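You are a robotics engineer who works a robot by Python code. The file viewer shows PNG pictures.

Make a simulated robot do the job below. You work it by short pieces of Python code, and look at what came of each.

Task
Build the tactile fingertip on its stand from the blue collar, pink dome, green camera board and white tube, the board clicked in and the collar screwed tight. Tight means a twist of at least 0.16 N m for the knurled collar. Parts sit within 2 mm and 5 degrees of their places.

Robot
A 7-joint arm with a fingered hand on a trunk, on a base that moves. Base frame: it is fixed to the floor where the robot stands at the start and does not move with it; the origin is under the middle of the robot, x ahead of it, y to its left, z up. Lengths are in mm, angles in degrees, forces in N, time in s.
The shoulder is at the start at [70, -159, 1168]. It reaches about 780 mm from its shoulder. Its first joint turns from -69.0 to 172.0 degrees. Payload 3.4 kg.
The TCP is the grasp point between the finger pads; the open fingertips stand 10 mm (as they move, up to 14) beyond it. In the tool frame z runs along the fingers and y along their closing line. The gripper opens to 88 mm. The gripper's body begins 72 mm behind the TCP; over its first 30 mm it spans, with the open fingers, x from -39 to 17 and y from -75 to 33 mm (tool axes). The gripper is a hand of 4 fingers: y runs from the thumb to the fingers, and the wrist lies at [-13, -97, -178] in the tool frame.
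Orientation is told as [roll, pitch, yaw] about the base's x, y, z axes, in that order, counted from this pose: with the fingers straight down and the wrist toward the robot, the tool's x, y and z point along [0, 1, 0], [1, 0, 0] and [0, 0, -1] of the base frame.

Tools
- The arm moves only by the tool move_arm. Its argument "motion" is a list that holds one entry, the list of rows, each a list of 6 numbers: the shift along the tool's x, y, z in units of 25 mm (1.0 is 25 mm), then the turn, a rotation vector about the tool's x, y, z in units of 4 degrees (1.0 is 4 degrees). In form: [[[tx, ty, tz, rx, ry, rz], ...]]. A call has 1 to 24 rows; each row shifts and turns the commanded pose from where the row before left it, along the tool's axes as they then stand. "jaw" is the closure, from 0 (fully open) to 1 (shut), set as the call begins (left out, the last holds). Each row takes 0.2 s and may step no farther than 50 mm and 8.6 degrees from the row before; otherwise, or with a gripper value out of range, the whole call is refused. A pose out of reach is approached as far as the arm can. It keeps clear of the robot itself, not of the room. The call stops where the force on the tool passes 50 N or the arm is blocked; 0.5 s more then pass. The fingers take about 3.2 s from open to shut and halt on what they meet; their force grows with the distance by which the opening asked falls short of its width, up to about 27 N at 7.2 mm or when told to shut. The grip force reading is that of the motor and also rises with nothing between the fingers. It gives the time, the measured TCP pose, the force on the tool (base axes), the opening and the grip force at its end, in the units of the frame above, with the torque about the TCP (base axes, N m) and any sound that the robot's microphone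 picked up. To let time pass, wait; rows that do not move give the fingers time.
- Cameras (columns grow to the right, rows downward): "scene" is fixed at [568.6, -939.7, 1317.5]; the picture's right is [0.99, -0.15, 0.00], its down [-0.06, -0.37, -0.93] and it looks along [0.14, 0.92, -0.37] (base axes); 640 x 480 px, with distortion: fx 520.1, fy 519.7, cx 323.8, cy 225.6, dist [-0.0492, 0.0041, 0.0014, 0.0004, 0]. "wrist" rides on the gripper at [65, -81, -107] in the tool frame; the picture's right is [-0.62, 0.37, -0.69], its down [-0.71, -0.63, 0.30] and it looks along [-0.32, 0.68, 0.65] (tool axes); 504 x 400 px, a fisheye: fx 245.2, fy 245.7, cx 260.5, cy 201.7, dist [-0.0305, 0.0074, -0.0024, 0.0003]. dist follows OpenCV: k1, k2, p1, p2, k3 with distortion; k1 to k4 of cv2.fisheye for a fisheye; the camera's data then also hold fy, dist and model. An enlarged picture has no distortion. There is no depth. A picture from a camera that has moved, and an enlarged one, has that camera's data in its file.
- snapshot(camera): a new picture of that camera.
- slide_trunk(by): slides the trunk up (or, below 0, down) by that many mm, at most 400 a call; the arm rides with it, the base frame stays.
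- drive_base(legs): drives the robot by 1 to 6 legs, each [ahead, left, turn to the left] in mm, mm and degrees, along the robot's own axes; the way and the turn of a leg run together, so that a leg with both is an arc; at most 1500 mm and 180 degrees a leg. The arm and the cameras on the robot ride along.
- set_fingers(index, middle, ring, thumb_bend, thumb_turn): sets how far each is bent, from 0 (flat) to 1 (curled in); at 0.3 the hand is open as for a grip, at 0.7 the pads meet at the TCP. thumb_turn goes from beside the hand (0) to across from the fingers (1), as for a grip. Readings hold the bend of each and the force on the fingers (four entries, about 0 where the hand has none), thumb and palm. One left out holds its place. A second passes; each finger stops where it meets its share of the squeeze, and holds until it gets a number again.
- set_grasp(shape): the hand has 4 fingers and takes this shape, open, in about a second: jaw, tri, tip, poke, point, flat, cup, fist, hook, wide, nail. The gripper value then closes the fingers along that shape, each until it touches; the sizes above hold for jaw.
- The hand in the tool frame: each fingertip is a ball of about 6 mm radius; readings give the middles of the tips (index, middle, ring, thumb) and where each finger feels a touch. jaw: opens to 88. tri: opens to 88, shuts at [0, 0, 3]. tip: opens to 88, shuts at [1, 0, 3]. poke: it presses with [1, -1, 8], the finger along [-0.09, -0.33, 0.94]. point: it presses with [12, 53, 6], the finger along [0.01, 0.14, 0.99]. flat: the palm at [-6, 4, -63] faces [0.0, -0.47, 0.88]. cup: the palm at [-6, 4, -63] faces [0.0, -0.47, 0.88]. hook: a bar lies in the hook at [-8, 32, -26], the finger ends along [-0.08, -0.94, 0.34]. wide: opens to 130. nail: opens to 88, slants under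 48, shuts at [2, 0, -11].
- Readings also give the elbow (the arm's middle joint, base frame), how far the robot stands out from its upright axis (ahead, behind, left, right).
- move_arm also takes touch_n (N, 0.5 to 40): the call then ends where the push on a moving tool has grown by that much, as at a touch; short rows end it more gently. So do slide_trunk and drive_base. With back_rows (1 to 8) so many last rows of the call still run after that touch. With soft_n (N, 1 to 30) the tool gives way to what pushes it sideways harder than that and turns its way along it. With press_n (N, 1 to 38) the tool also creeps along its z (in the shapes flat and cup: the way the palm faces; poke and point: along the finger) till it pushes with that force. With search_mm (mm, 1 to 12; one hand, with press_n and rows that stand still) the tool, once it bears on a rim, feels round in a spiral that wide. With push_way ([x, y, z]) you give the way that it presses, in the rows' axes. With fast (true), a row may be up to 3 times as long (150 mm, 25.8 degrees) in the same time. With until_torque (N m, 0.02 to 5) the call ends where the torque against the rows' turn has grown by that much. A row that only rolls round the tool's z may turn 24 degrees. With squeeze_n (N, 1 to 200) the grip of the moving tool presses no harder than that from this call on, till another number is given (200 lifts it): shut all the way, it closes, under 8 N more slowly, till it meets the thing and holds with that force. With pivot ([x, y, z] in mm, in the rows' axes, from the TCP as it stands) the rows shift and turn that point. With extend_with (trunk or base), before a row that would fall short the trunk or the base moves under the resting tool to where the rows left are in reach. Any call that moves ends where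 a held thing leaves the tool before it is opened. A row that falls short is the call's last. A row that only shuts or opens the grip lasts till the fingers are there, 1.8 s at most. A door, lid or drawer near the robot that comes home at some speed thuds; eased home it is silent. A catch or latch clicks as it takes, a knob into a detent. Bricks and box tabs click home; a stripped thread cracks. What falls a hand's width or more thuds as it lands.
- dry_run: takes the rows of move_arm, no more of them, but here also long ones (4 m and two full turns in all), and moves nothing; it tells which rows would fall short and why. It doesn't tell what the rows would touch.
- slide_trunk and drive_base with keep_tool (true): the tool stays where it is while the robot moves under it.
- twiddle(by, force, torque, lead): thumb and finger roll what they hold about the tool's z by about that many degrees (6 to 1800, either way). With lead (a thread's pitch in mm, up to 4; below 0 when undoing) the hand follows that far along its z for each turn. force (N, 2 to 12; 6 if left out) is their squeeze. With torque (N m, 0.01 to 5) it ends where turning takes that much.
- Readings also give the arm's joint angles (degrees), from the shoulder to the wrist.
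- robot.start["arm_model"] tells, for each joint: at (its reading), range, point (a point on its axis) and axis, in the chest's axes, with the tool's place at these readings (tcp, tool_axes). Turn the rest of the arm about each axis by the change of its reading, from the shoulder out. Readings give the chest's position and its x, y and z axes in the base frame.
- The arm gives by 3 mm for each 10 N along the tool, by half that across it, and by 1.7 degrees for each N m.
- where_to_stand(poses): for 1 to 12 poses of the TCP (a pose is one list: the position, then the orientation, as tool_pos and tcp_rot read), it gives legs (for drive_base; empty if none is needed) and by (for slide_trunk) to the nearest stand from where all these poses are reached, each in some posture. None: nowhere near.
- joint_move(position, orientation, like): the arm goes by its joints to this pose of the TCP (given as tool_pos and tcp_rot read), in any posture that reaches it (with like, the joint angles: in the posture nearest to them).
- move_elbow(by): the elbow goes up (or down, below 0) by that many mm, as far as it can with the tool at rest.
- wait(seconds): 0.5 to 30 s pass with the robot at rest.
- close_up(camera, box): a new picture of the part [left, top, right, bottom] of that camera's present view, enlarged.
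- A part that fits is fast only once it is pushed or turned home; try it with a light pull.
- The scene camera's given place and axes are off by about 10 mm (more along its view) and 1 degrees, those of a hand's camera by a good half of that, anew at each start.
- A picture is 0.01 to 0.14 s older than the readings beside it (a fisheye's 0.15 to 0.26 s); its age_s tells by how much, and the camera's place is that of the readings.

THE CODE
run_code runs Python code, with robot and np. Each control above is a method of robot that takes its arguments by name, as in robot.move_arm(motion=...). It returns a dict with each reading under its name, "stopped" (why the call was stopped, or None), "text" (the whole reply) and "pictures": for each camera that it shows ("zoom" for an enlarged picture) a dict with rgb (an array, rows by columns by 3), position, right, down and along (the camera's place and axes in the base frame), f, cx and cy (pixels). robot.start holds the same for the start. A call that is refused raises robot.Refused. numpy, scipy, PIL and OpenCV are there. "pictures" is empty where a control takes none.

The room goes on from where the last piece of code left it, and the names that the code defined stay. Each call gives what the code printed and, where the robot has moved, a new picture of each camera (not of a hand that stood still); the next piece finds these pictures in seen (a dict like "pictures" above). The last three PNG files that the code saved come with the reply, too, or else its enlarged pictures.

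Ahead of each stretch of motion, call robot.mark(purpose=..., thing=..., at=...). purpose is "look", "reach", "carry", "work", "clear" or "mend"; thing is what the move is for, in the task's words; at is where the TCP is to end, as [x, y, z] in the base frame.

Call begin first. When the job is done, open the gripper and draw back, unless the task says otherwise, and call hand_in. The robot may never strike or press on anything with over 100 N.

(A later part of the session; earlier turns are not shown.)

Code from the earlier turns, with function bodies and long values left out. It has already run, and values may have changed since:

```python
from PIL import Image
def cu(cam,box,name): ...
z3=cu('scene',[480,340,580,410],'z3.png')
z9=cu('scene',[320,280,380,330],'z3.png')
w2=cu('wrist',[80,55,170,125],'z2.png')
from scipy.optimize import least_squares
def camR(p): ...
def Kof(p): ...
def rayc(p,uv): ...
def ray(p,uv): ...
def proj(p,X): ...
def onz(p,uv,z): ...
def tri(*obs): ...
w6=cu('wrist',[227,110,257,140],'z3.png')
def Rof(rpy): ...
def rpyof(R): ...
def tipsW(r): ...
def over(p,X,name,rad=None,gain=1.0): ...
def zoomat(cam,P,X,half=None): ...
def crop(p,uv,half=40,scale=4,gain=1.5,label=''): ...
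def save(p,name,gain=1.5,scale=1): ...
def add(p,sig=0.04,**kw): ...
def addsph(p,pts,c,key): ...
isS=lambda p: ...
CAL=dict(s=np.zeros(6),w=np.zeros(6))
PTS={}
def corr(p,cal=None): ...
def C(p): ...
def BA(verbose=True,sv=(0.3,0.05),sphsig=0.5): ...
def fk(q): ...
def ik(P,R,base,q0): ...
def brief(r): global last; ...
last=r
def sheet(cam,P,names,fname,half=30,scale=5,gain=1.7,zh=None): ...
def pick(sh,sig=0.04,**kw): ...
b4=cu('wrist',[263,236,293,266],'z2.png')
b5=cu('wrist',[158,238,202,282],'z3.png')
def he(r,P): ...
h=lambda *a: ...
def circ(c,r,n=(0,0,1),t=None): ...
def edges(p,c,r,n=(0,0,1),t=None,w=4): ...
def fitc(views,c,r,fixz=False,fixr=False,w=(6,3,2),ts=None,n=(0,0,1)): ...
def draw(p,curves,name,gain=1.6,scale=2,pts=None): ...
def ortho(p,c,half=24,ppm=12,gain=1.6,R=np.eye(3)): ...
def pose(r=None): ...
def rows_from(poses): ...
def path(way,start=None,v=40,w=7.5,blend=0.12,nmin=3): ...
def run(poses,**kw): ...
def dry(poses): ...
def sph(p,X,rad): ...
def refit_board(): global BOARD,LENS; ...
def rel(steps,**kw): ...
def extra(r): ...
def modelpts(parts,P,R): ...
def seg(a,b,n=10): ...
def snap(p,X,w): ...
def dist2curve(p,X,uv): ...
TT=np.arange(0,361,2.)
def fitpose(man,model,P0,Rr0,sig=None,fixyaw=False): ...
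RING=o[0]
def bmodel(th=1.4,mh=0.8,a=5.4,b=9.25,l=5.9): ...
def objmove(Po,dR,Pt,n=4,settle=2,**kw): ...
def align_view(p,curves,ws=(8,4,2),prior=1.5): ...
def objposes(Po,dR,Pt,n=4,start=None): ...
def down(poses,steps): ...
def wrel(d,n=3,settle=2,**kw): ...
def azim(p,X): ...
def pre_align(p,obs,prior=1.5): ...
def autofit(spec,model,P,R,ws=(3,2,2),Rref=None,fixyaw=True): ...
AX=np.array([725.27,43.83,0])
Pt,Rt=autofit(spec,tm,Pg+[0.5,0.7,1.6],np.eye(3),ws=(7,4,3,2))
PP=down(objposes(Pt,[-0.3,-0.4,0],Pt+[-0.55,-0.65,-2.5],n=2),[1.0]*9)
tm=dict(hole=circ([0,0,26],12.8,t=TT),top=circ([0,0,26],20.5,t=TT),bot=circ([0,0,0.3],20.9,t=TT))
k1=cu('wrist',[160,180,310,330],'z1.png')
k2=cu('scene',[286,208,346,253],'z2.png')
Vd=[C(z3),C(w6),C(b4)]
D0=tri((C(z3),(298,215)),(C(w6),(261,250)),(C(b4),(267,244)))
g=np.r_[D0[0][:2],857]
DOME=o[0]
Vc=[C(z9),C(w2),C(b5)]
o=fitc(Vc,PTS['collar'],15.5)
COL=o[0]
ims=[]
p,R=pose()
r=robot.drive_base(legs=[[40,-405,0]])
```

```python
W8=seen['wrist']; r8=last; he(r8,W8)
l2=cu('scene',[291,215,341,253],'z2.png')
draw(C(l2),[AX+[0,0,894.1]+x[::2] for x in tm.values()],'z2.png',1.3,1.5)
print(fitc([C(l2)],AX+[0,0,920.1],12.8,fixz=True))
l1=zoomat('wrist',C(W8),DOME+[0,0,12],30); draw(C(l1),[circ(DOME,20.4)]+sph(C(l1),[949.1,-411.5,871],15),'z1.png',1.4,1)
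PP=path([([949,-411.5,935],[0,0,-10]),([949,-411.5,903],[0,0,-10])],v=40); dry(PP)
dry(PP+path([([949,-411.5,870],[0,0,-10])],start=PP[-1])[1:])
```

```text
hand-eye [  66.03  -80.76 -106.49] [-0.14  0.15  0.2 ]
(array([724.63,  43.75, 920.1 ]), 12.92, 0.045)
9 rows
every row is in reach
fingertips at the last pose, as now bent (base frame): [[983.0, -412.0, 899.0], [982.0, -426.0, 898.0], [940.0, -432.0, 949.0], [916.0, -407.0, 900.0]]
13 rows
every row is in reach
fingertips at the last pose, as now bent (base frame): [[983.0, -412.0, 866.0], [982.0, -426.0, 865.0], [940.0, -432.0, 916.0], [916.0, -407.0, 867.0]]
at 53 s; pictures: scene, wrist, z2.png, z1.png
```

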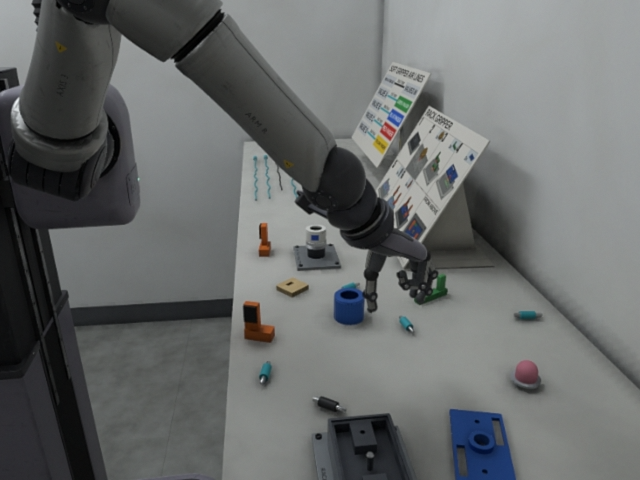

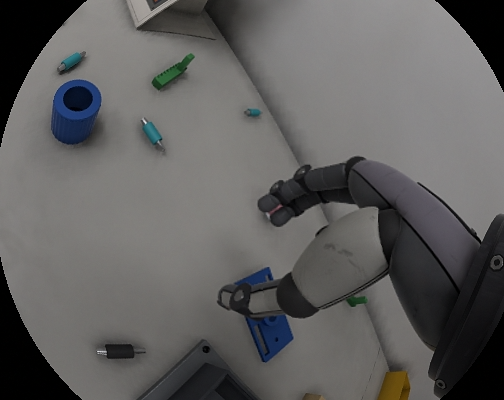

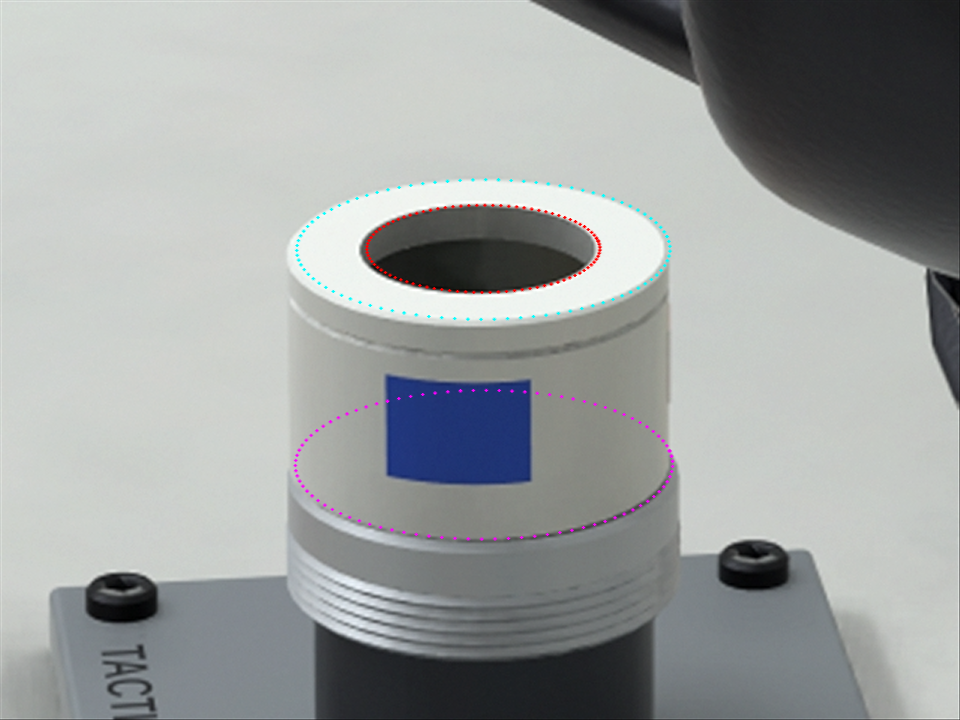

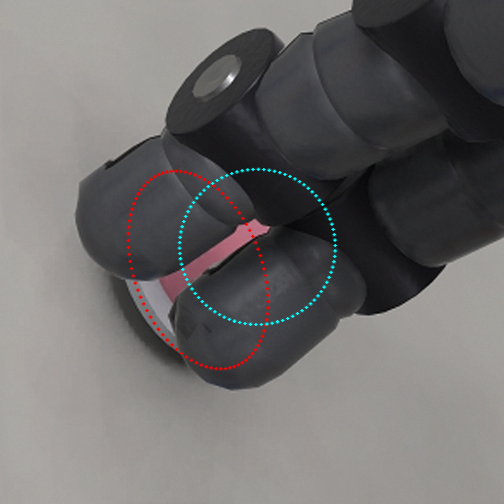

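```python
robot.mark(purpose='reach',thing='pink dome',at=[949,-411.5,871])
r=run(PP+[PP[-1]],jaw=0.47); extra(r)
m1=cu('wrist',[175,190,295,310],'z1.png')
DS=np.array([949.1,-411.5,871])
draw(C(m1),[circ(DOME,20.4)]+sph(C(m1),DS,15),'z1.png',1.4,2)
m2=cu('scene',[475,320,585,400],'z2.png')
draw(C(m2),[circ(DOME,20.4)]+sph(C(m2),DS,15)+sph(C(m2),tipsW(r)[[0,1,3]],6),'z2.png',1.4,1.5)
```

```text
{'stopped': None, 'clock': 54.8, 'tool_pos': [950.2, -413.4, 900.7], 'tcp_rot': [0.1, 0.2, -9.8], 'ft_force': [0.5, 0.2, 0.4], 'torque': [0.01, -0.02, -0.01], 'finger_gap': 46.0, 'finger_force': 0.1, 'joint angles': [108.4, 13.2, -8.5, 53.8, 21.8, -18.4, -23.1], 'robot x, y, heading': [280.3, -100.8, -0.6], 'chest position': [276.1, -100.2, 1167.9]}
bend: [0.49, 0.49, 0.95, 0.49, 1.0]
finger forces: [0.0, 0.0, 0.1, 0.0, 0.0, 0.0]
fingertips: [[6.7, 29.1, 2.7], [-6.9, 29.4, 3.2], [-20.9, -5.4, -45.5], [-0.1, -29.6, 2.9]]
joints allow a turn about the tool's z of: [60.0, -40.0]
at 55 s; pictures: scene, wrist, z1.png, z2.png
```

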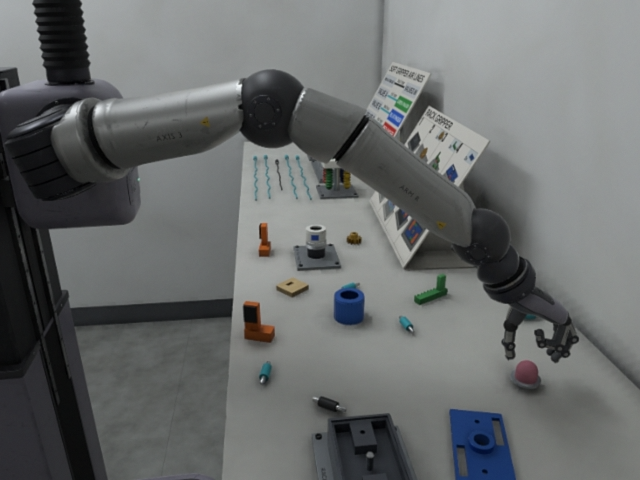

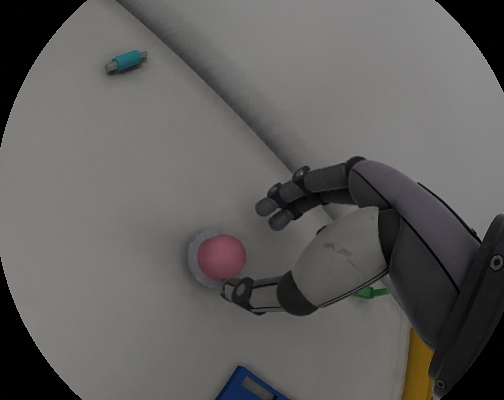

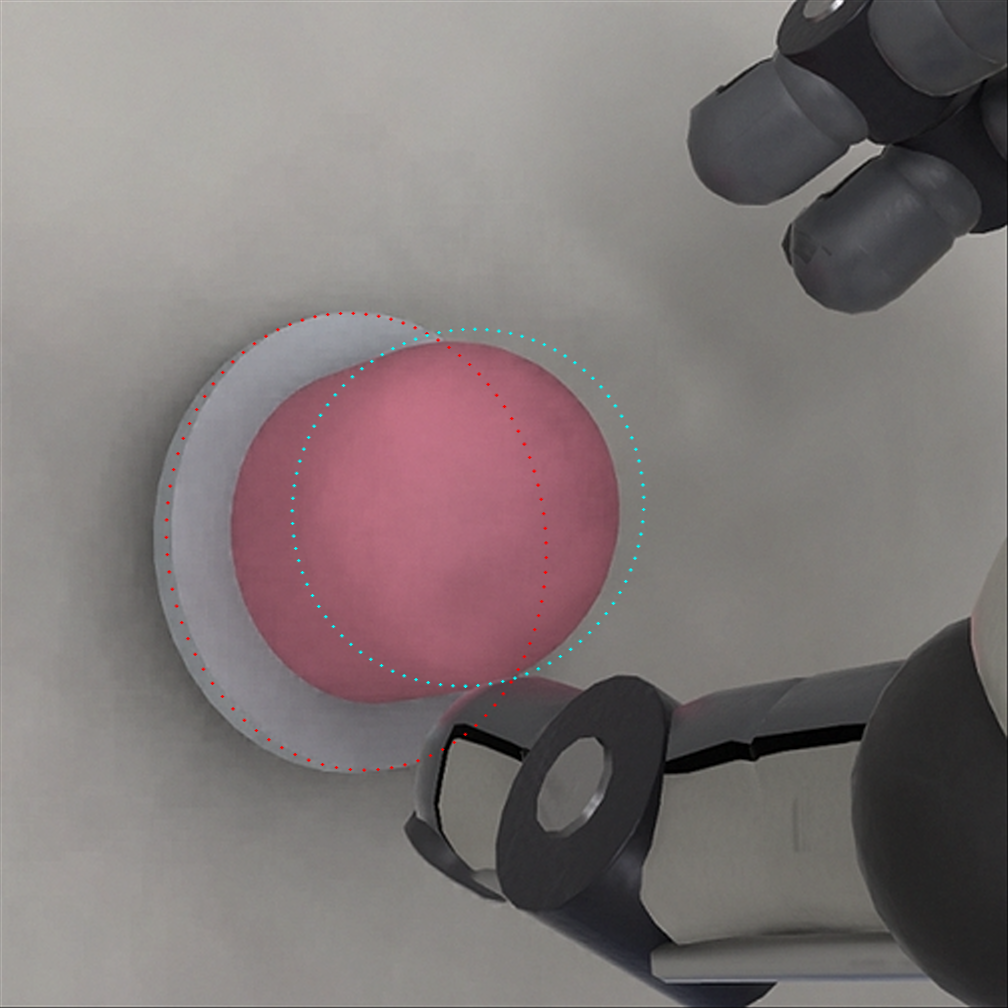

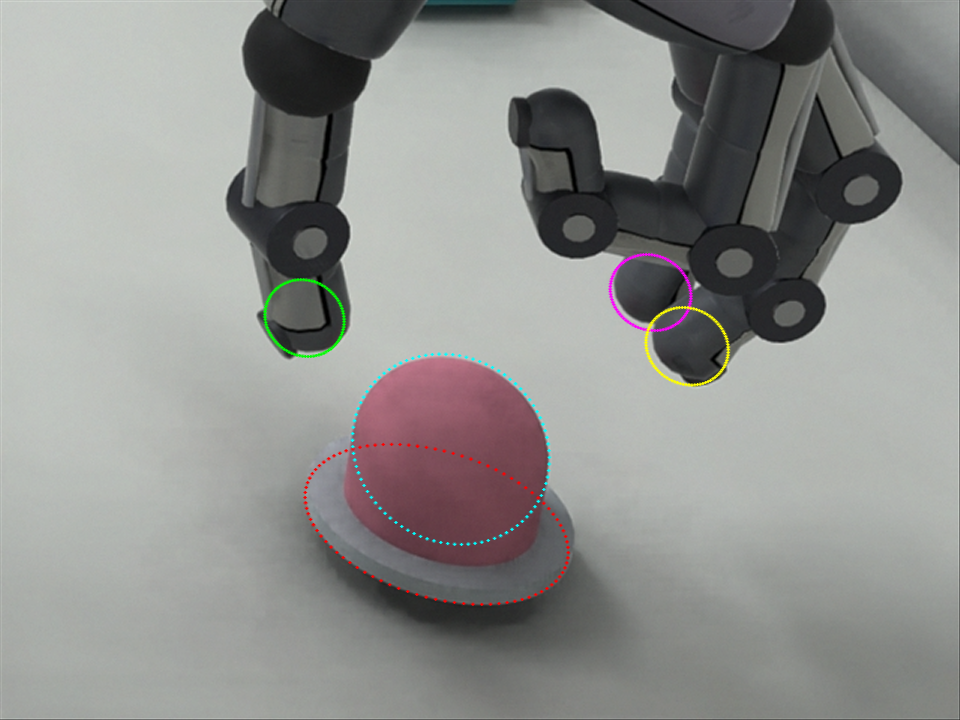

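```python
m1=cu('wrist',[175,190,295,310],'z1.png');he(last,m1)
aw,as_=azim(m1,DOME),azim(m2,DOME)
Vd=[C(m1),C(z3)]
ts=[np.arange(aw-75,aw+75,3),np.arange(as_-70,as_+70,3)]
fb=fitc(Vd,DOME+[-0.3,0.5,-0.6],20.4,ts=ts);print('flange bottom',fb)
ft=fitc(Vd,fb[0]+[0,0,2.7],20.4,ts=ts,w=(3,2));print('flange top',ft)
pb=fitc(Vd,ft[0],15,ts=ts,w=(4,2));print('pink base',pb)
p,R=pose();print('in tool',R.T@(pb[0]-p))
PT=np.array([65,-81,-107.1]); pc=m1['position']-R@PT; print('tool by cam',pc,R.T@(pb[0]-pc))
cv=[circ(*fb[:2]),circ(*ft[:2]),circ(*pb[:2])]
Image.fromarray(np.hstack([draw(q,cv+sph(q,pb[0]+[0,0,12],14.8),None,1.4,1.5)[:720] for q in Vd])).save('z1.png')
```

```text
hand-eye [  64.83  -80.24 -105.71] [-0.1   0.11  0.12]
flange bottom (array([ 949.16, -411.11,  856.71]), 21.23, 0.091)
flange top (array([ 949.36, -411.26,  859.23]), 20.55, 0.028)
pink base (array([ 949.42, -411.17,  859.29]), 15.08, 0.04)
in tool [ 1.99 -1.01 41.42]
tool by cam [ 950.92 -413.69  899.3 ] [ 2.15 -1.77 40.03]
at 55 s; pictures: z1.png
```

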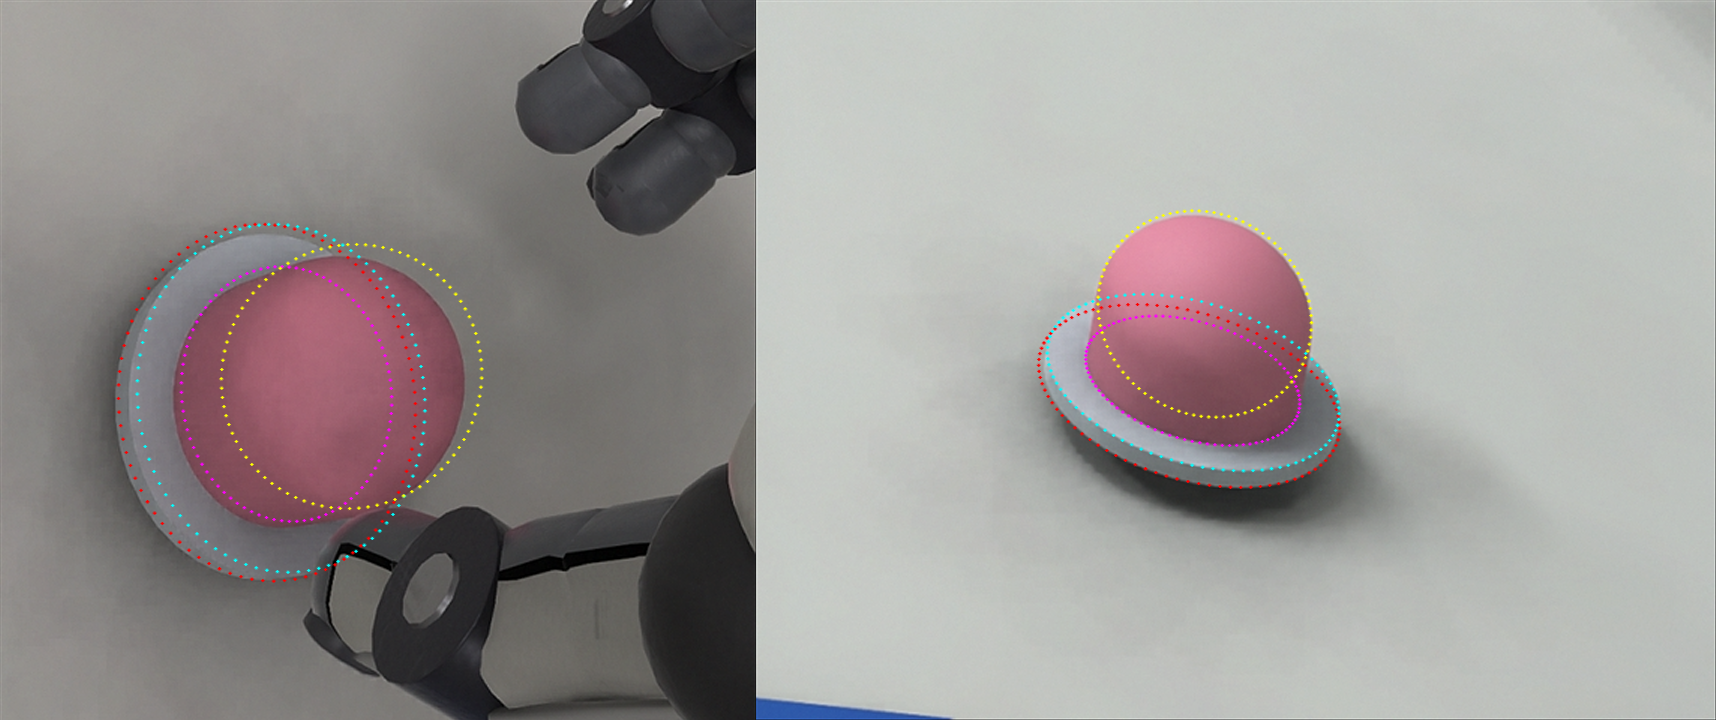

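```python
g=pb[0]+[-0.9,0.3,-0.6]
a=fitc([C(m1)],g,20.55,fixr=True,ts=[np.arange(aw-110,aw+75,3)],w=(4,3,2));b=fitc([C(m1)],g,15.08,fixr=True,ts=[ts[0]],w=(4,3,2));print(a,b)
print(R.T@(a[0]-pc),R.T@(b[0]-pc))
def fitsph(p,c,r,arc,w=(8,4,2)):
    for ww in w:
        d=c-p['position'];X=circ(c,r,d,t=np.arange(0,360,3.));u=proj(p,X);up=proj(p,c+[0,0,1])[0]-proj(p,c)[0];up/=np.linalg.norm(up)
        v=u-proj(p,c)[0];sel=(v@up)/np.linalg.norm(v,axis=1)>np.cos(np.radians(arc))
        uv,_,ok=snap(p,X,ww);D=ray(p,uv[sel&ok])
        s=least_squares(lambda x:np.linalg.norm(np.cross(D,np.r_[c[:2],x[0]]-p['position']),axis=1)-x[1],[c[2],r],loss='soft_l1',f_scale=0.1);c=np.r_[c[:2],s.x[0]];r=s.x[1]
    return c,r
print(fitsph(C(z3),pb[0]+[0,0,11.5],14.6,80))
```

```text
(array([ 949.13, -411.98,  856.39]), 20.55, 0.044) (array([ 949.7 , -412.61,  855.14]), 15.08, 0.002)
[ 1.31 -1.9  42.93] [ 0.78 -1.23 44.17]
(array([ 949.42, -411.17,  870.27]), np.float64(14.950492209039892))
at 55 s; pictures: none, as the robot has not moved
```

```python
robot.mark(purpose='reach',thing='pink dome',at=[949.5,-411.2,871])
r=rel([[0.9,-0.7,4],[0.8,-0.7,9],[0.2,-0.1,8],[0,0,5.5],[0,0,2.5]])
r=rel([[0,0,0]],jaw=1,squeeze_n=8); extra(r)
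DOMEB=pb[0].copy()
dm=dict(ft=circ([0,0,0],20.55,t=TT),pb=circ([0,0,0],15.08,t=TT),fb=circ([0,0,-2.7],20.9,t=TT))
m1=cu('wrist',[185,190,305,310],'z1.png');save(m1,'z1.png',1.4,1.5)
m2=cu('scene',[485,335,575,402],'z2.png')
draw(C(m2),[DOMEB+x[::2] for x in dm.values()],'z2.png',1.4,1.5)
```

```text
{'stopped': None, 'clock': 56.1, 'tool_pos': [948.8, -410.4, 872.2], 'tcp_rot': [0.0, 0.1, -9.8], 'ft_force': [0.4, -0.1, -0.6], 'torque': [-0.04, 0.01, 0.0], 'finger_gap': 46.0, 'finger_force': 0.0, 'joint angles': [104.4, 13.5, -6.9, 51.9, 22.0, -16.2, -23.6], 'robot x, y, heading': [280.3, -100.8, -0.6], 'chest position': [276.1, -100.2, 1167.9]}
{'stopped': None, 'clock': 58.1, 'tool_pos': [948.9, -410.5, 872.2], 'tcp_rot': [0.0, 0.1, -9.8], 'ft_force': [0.1, -0.7, 0.2], 'torque': [-0.01, 0.0, 0.04], 'finger_gap': 22.8, 'finger_force': 6.4, 'joint angles': [104.4, 13.6, -6.9, 51.9, 22.0, -16.2, -23.6], 'robot x, y, heading': [280.3, -100.8, -0.6], 'chest position': [276.1, -100.2, 1167.9]}
mean force: [0.11, 0.07, 0.11]
bend: [0.62, 0.61, 0.98, 0.58, 1.0]
finger forces: [2.5, 3.0, 0.0, 0.0, 5.2, 0.0]
fingertips: [[6.6, 14.9, 2.8], [-6.9, 15.9, 3.4], [-20.7, -6.3, -51.1], [0.2, -19.0, 2.2]]
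touch: [[5.6, 12.0, 3.3], [-6.5, 12.3, 4.0], -, [-0.5, -13.8, 2.7]]
joints allow a turn about the tool's z of: [60.0, -30.0]
at 58 s; pictures: scene, wrist, z1.png, z2.png
```

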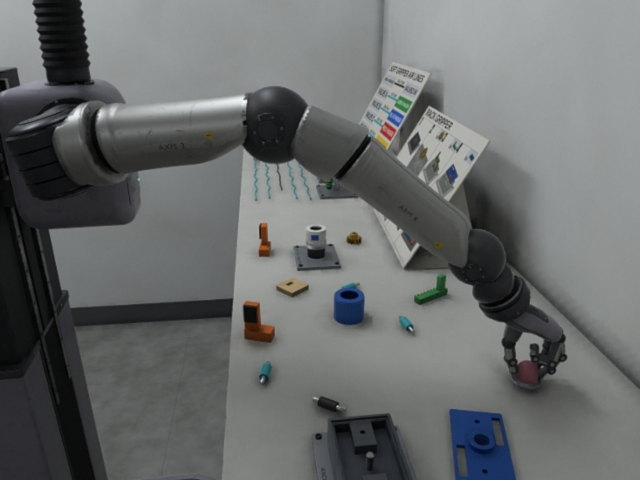

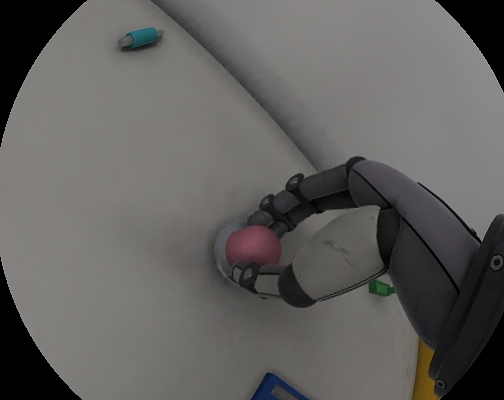

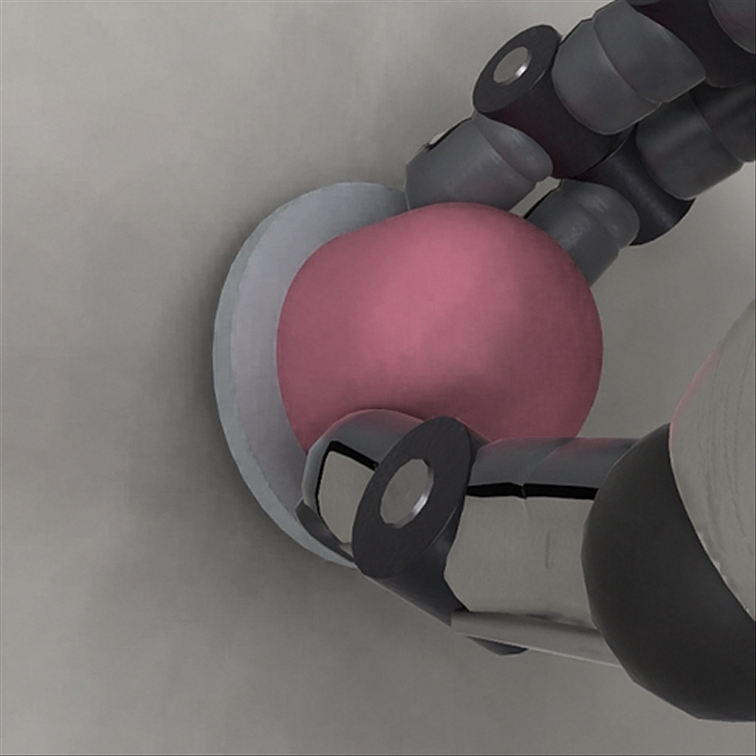

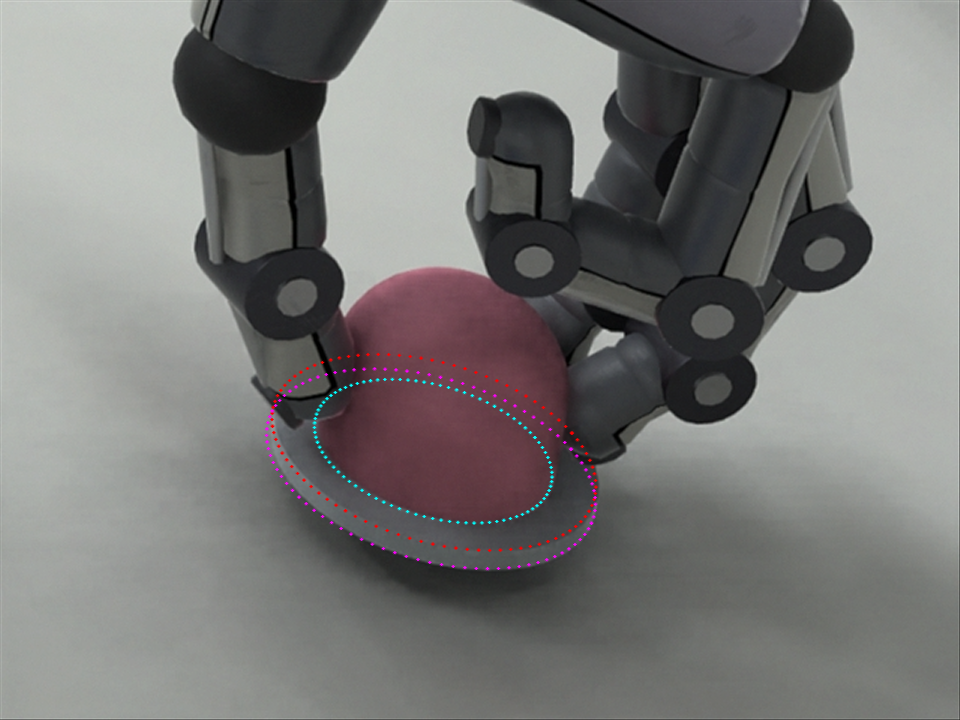

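```python
p,R=pose()
PP=path([(p+[0,0,70],[0,0,-10]),([850,-300,990],[0,0,0]),([725,43.8,990],[0,0,20]),([725,43.8,949],[0,0,20])],v=38)
t=robot.dry_run(motion=[rows_from(PP)[:24]])['text'];print(len(PP),t)
if 'every row is in reach' in t:
    robot.mark(purpose='carry',thing='pink dome',at=[725,43.8,936])
    r=run(PP+[PP[-1]]*2); extra(r)
```

```text
21 every row is in reach
fingertips at the last pose, as now bent (base frame): [[738.0, 56.0, 947.0], [743.0, 44.0, 947.0], [727.0, 23.0, 1001.0], [708.0, 38.0, 948.0]]
{'stopped': None, 'clock': 64.0, 'tool_pos': [727.0, 43.8, 949.2], 'tcp_rot': [0.1, 0.0, 19.8], 'ft_force': [0.7, -0.9, 0.3], 'torque': [0.0, 0.01, 0.0], 'finger_gap': 20.5, 'finger_force': 7.6, 'joint angles': [132.8, -10.9, 44.1, 105.1, 74.6, 31.8, -73.3], 'robot x, y, heading': [280.3, -100.8, -0.6], 'chest position': [276.5, -98.8, 1168.2]}
mean force: [0.11, -0.24, -0.36]
bend: [0.62, 0.61, 1.0, 0.59, 1.0]
finger forces: [4.1, 3.8, 0.0, 0.1, 7.2, 0.0]
fingertips: [[7.8, 14.0, 2.6], [-6.9, 15.9, 3.4], [-21.0, -4.3, -54.6], [0.8, -17.9, 1.5]]
touch: [[6.0, 10.9, 4.0], [-5.6, 13.0, 3.9], -, [1.2, -13.8, 3.2]]
joints allow a turn about the tool's z of: [20.0, -70.0]
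at 64 s; pictures: scene, wrist
```

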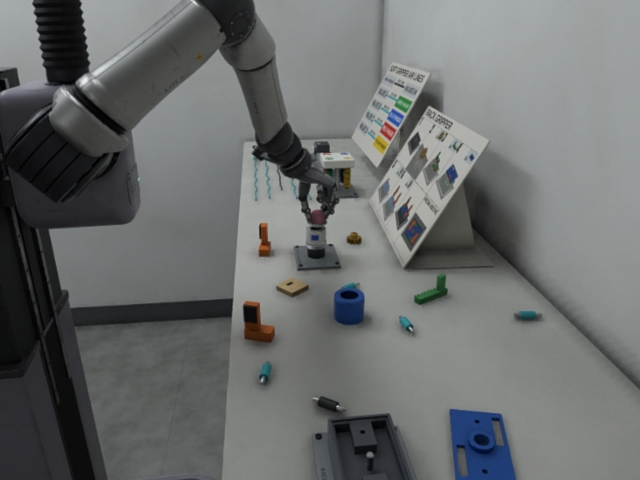

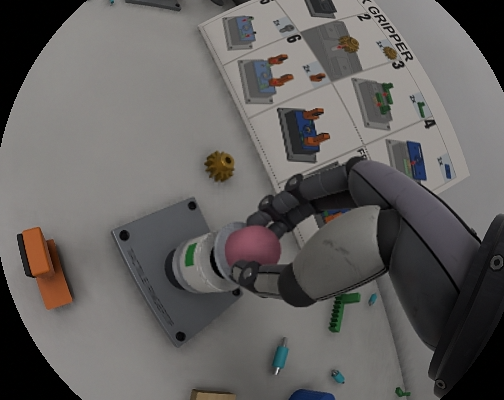

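```python
p,R=pose(); Pg=p+R@[-0.3,0,13]
n1=cu('wrist',[150,175,300,325],'z1.png');he(last,n1)
n2=cu('scene',[286,200,346,245],'z2.png')
TH=np.array([724.65,43.75,920.1])
cv=[Pg+x[::2] for x in dm.values()]+[circ(TH,12.85),circ(AX+[0,0,858.16],18.91),circ(AX+[0,0,880.64],21.64)]
draw(C(n1),cv,'z1.png',1.5,pts=[PTS['sFR']]);draw(C(n2),cv,'z2.png',1.3)
```

```text
hand-eye [  63.96  -81.2  -106.99] [-0.1   0.11  0.  ]
at 64 s; pictures: z1.png, z2.png
```

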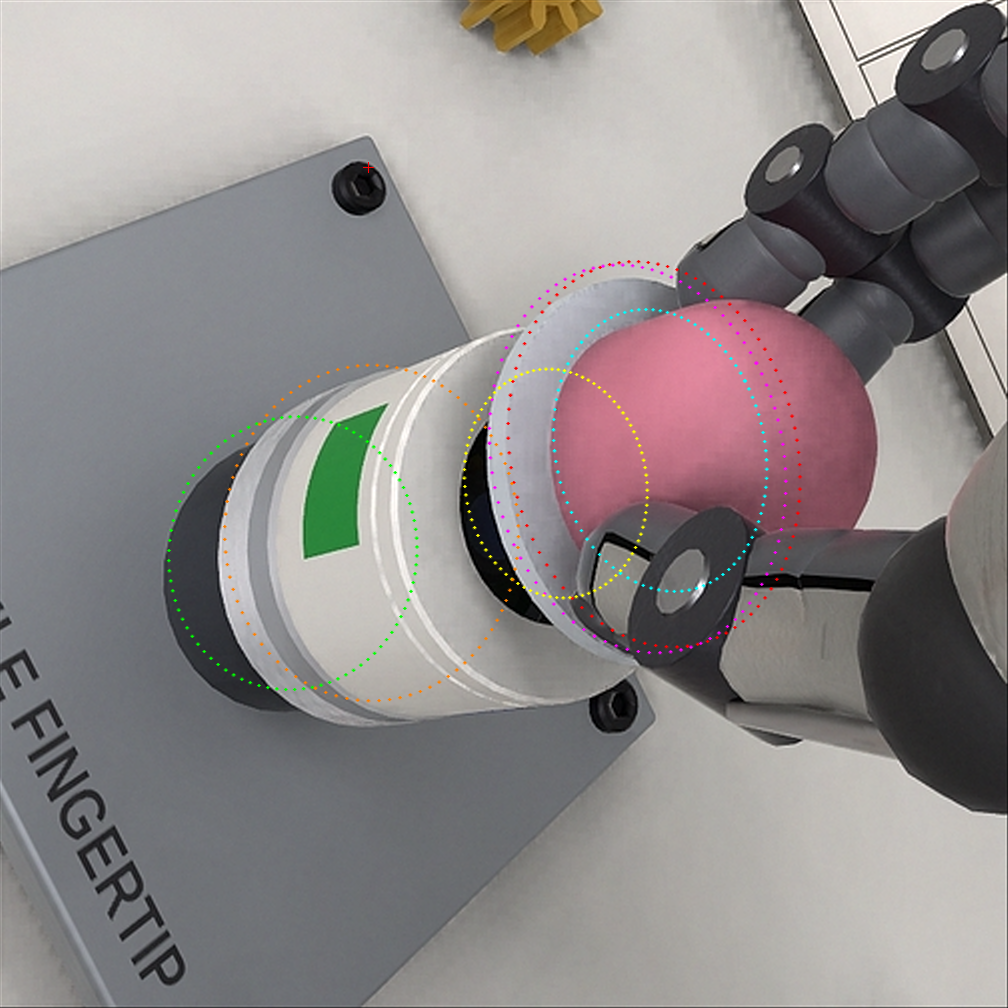

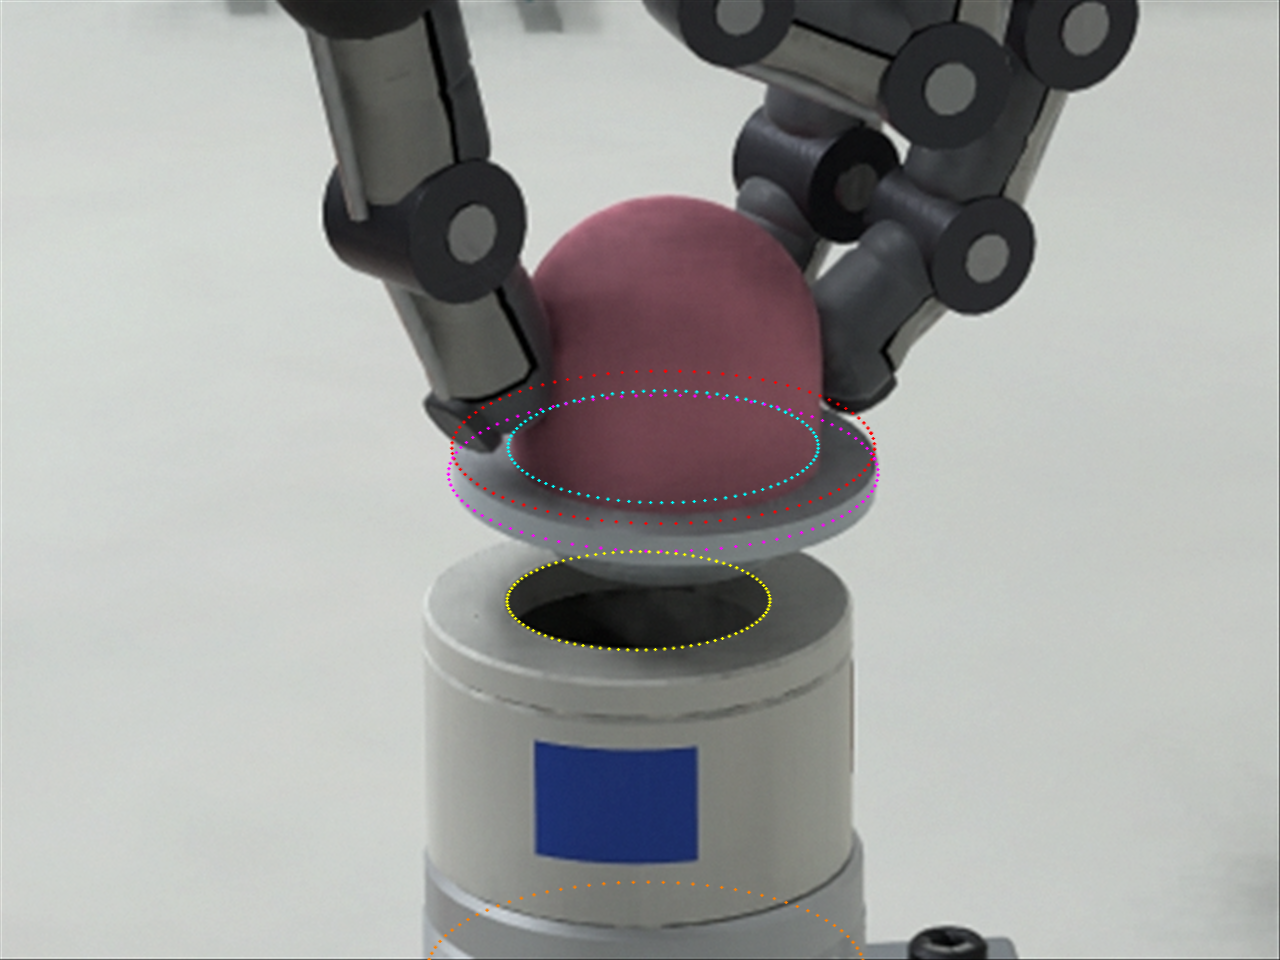

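```python
pre_align(n1,[(PTS['sFR'],h(363,186)),(PTS['sNR'],h(619,706))],prior=3)
aw,as_=azim(n1,RING),azim(n2,RING)
def standcurves(aw): return [circ(AX+[0,0,858.16],18.91,t=np.arange(aw-60,aw+60,3)),circ(AX+[0,0,880.64],21.64,t=np.arange(aw-35,aw+35,3))]
align_view(n1,standcurves(aw),ws=(4,2))
o=fitc([C(n1),C(l2)],TH,12.85,ts=[np.arange(aw-30,aw+70,3),np.arange(0,360,4)]);print('hole',o);TH=o[0]
dm=dict(ft=circ([0,0,0],20.55,t=TT),pb=circ([0,0,0],15.08,t=TT),fb=circ([0,0,-2.7],20.9,t=TT))
spec=[(n1,'pb',(aw-50,aw+30)),(n1,'fb',(aw-15,aw+45)),(n1,'ft',(aw-120,aw-70)),(n2,'pb',(as_-50,as_+60)),(n2,'ft',(as_-60,as_+120)),(n2,'fb',(as_-80,as_-45)),(n2,'fb',(as_+45,as_+80))]
Pd,Rd=autofit(spec,dm,Pg+[0,-1,-0.8],np.eye(3),ws=(6,4,3,2));print('rel',Pd-TH)
cv=[Pd+x[::2]@Rd.T for x in dm.values()]+[circ(TH,12.85)]+standcurves(aw)
draw(C(n1),cv+sph(C(n1),Pd+Rd@[0,0,11],14.95),'z1.png',1.5,1.5,pts=[PTS['sFR'],PTS['sNR']]);draw(C(n2),cv+sph(C(n2),Pd+Rd@[0,0,11],14.95),'z2.png',1.3,1.5)
```

```text
pre [1.79 2.37 1.01]
view shift [1.54 2.29 1.27] med 0.23
hole (array([724.67,  43.51, 920.21]), 12.87, 0.1)
pose [727.05  42.48 935.69   1.22   1.52   0.  ] sd [0.04 0.06 0.04 0.17 0.1  0.06] rms 0.59
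rel [ 2.38 -1.03 15.48]
at 64 s; pictures: z1.png, z2.png
```

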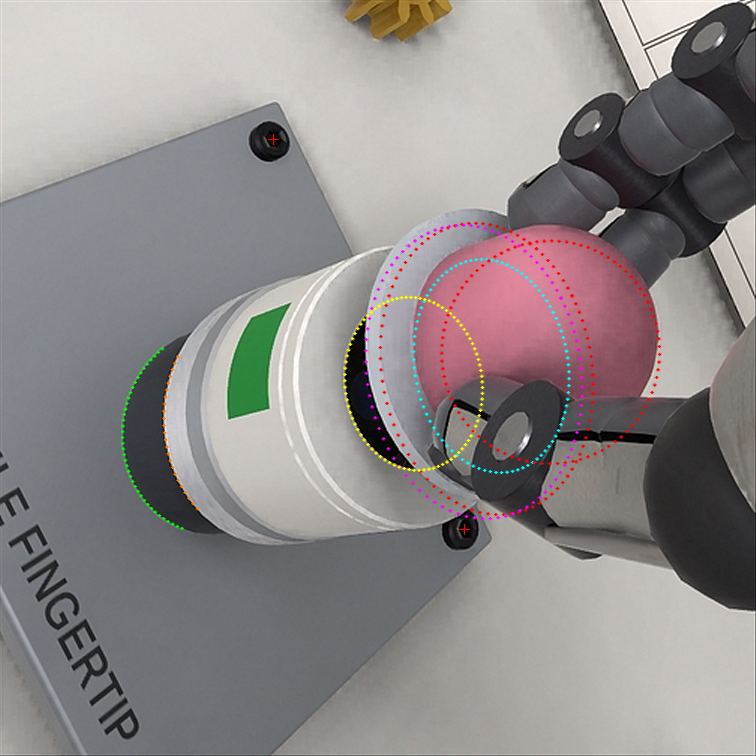

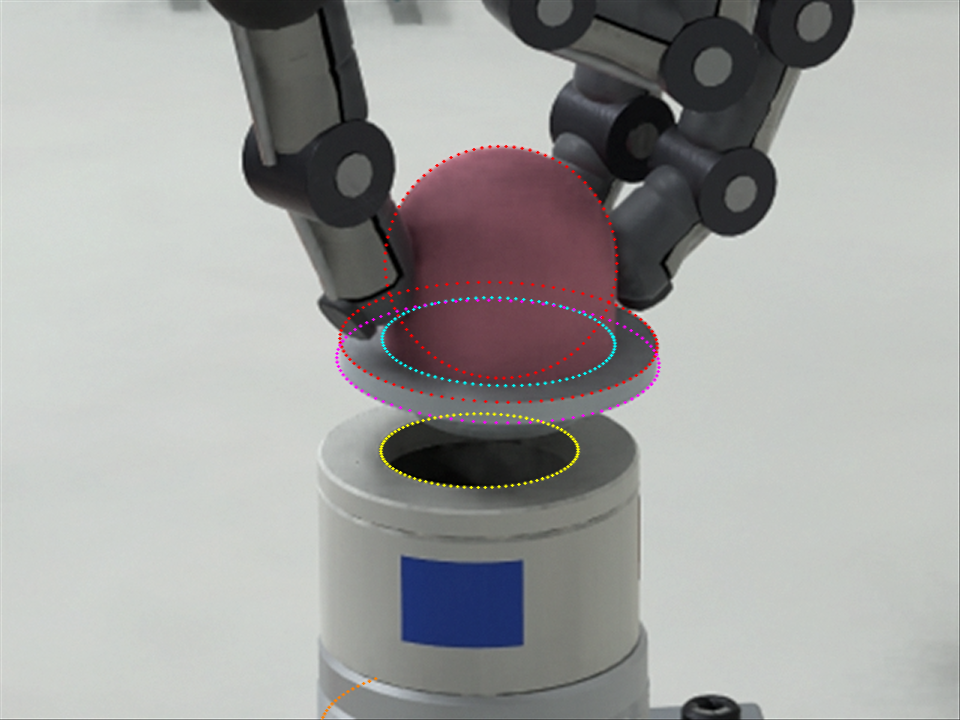

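```python
man=[(n1,'ft',[(670,284),(625,278),(590,285)]),(n1,'fb',[(500,365),(486,440),(490,510),(515,575),(560,632),(610,660)]),(n1,'pb',[(565,378),(552,430),(555,490),(572,540)]),
     (n2,'ft',[(850,418),(872,450),(850,492),(780,523),(660,534),(540,515),(470,482)]),(n2,'fb',[(460,503),(520,542),(660,563),(800,548),(862,512)]),(n2,'pb',[(540,488),(660,513),(780,496)])]
Pd,Rd=fitpose(man,dm,Pd,np.eye(3),fixyaw=True)
Pd,Rd=autofit(spec,dm,Pd,Rd,ws=(3,2,2));print('rel',Pd-TH)
cv=[Pd+x[::2]@Rd.T for x in dm.values()]+[circ(TH,12.85),circ(TH,20.55)]+standcurves(aw)
draw(C(n1),cv+sph(C(n1),Pd+Rd@[0,0,11],14.95),'z1.png',1.5,2,pts=[PTS['sFR'],PTS['sNR']]);draw(C(n2),cv+sph(C(n2),Pd+Rd@[0,0,11],14.95),'z2.png',1.3,1.5)
```

```text
pose [727.32  44.62 935.95   4.91   2.05  -0.  ] sd [0.44 0.3  0.29 1.39 1.54 0.18] rms 1.84
pose [727.61  44.4  935.75   4.24   1.68  -0.  ] sd [0.08 0.06 0.05 0.25 0.29 0.08] rms 0.79
rel [ 2.94  0.89 15.54]
at 64 s; pictures: z1.png, z2.png
```

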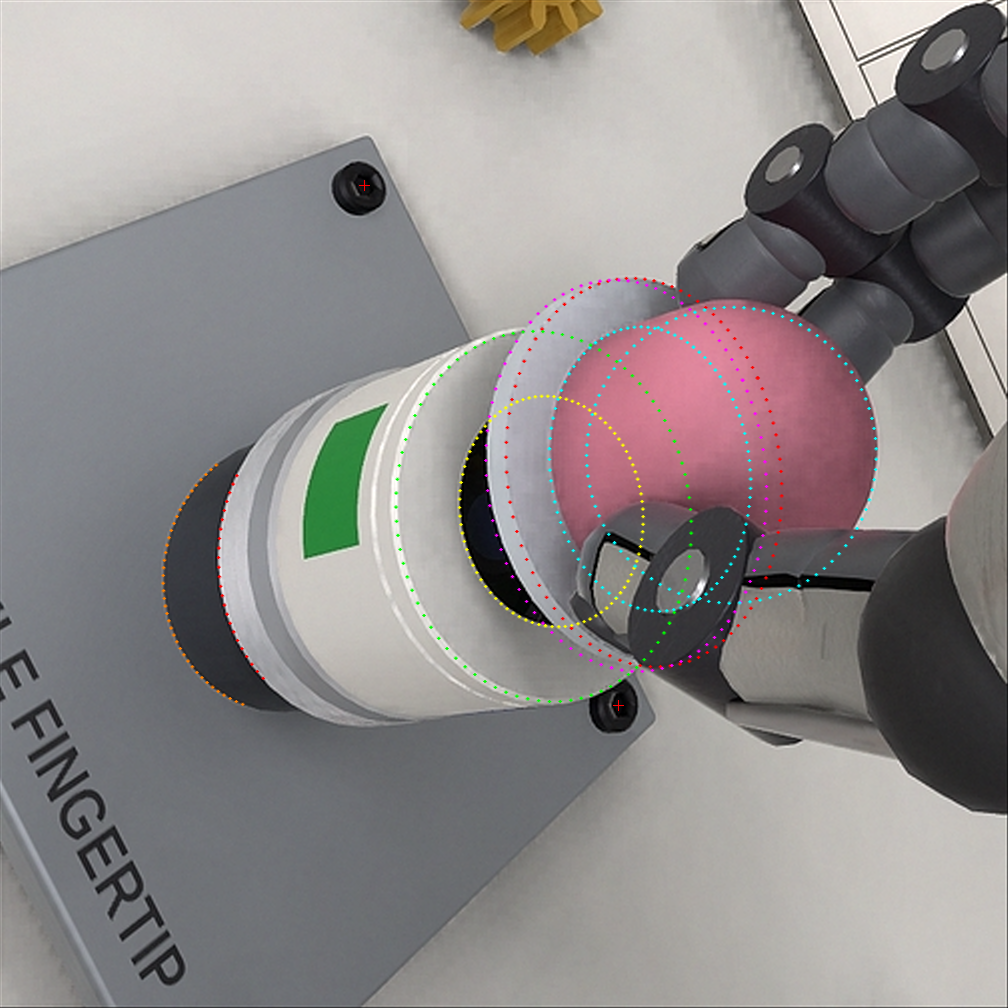

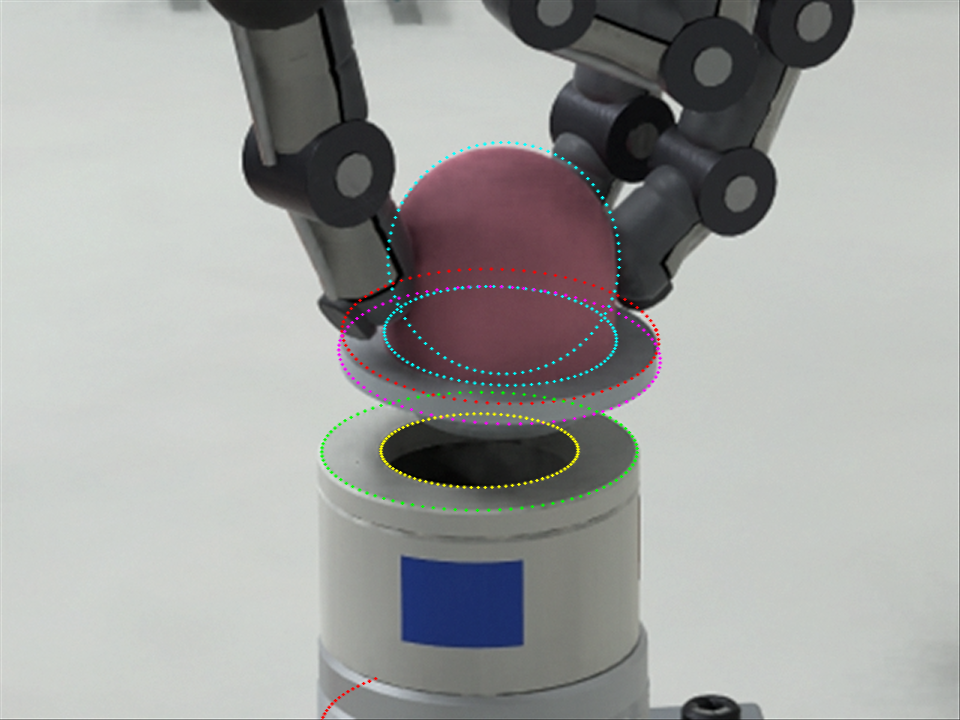

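```python
r=objmove(np.array([727.35,44.4,935.6]),[-1.3,-1.5,0],[724.7,43.55,930.2],n=3,settle=3)
```

```text
{'stopped': None, 'clock': 65.3, 'tool_pos': [723.5, 44.2, 942.5], 'tcp_rot': [-1.5, -1.1, 19.9], 'ft_force': [0.6, -0.6, -0.2], 'torque': [0.01, 0.02, 0.02], 'finger_gap': 20.5, 'finger_force': 8.2, 'joint angles': [131.6, -11.1, 45.0, 105.8, 71.3, 35.1, -71.1], 'robot x, y, heading': [280.3, -100.8, -0.6], 'chest position': [276.5, -98.7, 1167.8]}
at 65 s; pictures: scene, wrist
```

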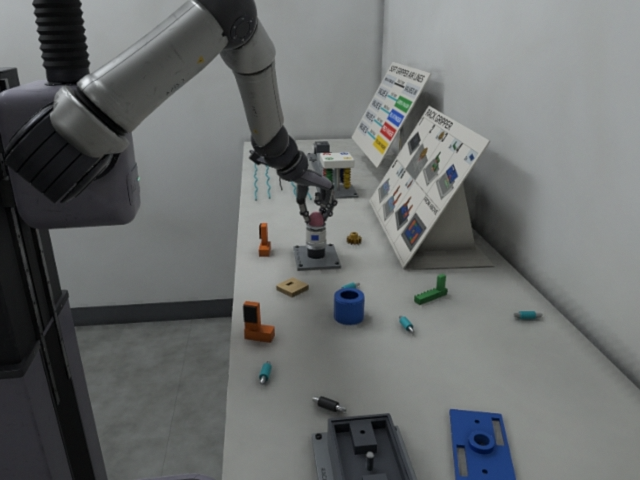

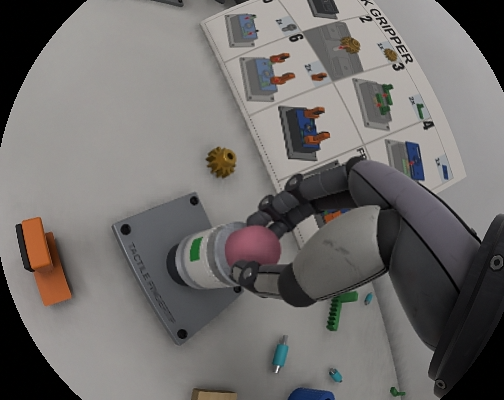

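```python
vprev=CAL['v'][tuple(n1['position'])].copy()
n1=cu('wrist',[150,175,300,325],'z1.png');he(last,n1)
n2=cu('scene',[286,200,346,245],'z2.png')
CAL['v'][tuple(n1['position'])]=vprev
align_view(n1,standcurves(aw),ws=(8,4,2))
Pd,Rd=autofit(spec,dm,np.array([724.7,43.55,930.2]),np.eye(3),ws=(7,4,3,2));print('rel',Pd-TH)
cv=[Pd+x[::2]@Rd.T for x in dm.values()]+[circ(TH,12.85),circ(TH,20.55)]+standcurves(aw)
draw(C(n1),cv+sph(C(n1),Pd+Rd@[0,0,11],14.95),'z1.png',1.5,2,pts=[PTS['sFR'],PTS['sNR']]);draw(C(n2),cv+sph(C(n2),Pd+Rd@[0,0,11],14.95),'z2.png',1.3,1.5)
```

```text
hand-eye [  64.28  -81.4  -109.  ] [-0.07  0.08  0.26]
view shift [1.9  0.99 1.51] med 0.2
pose [724.44  44.5  929.79   0.8    1.99   0.  ] sd [0.11 0.1  0.1  0.39 0.3  0.09] rms 0.92
rel [-0.23  1.    9.58]
at 65 s; pictures: z1.png, z2.png
```

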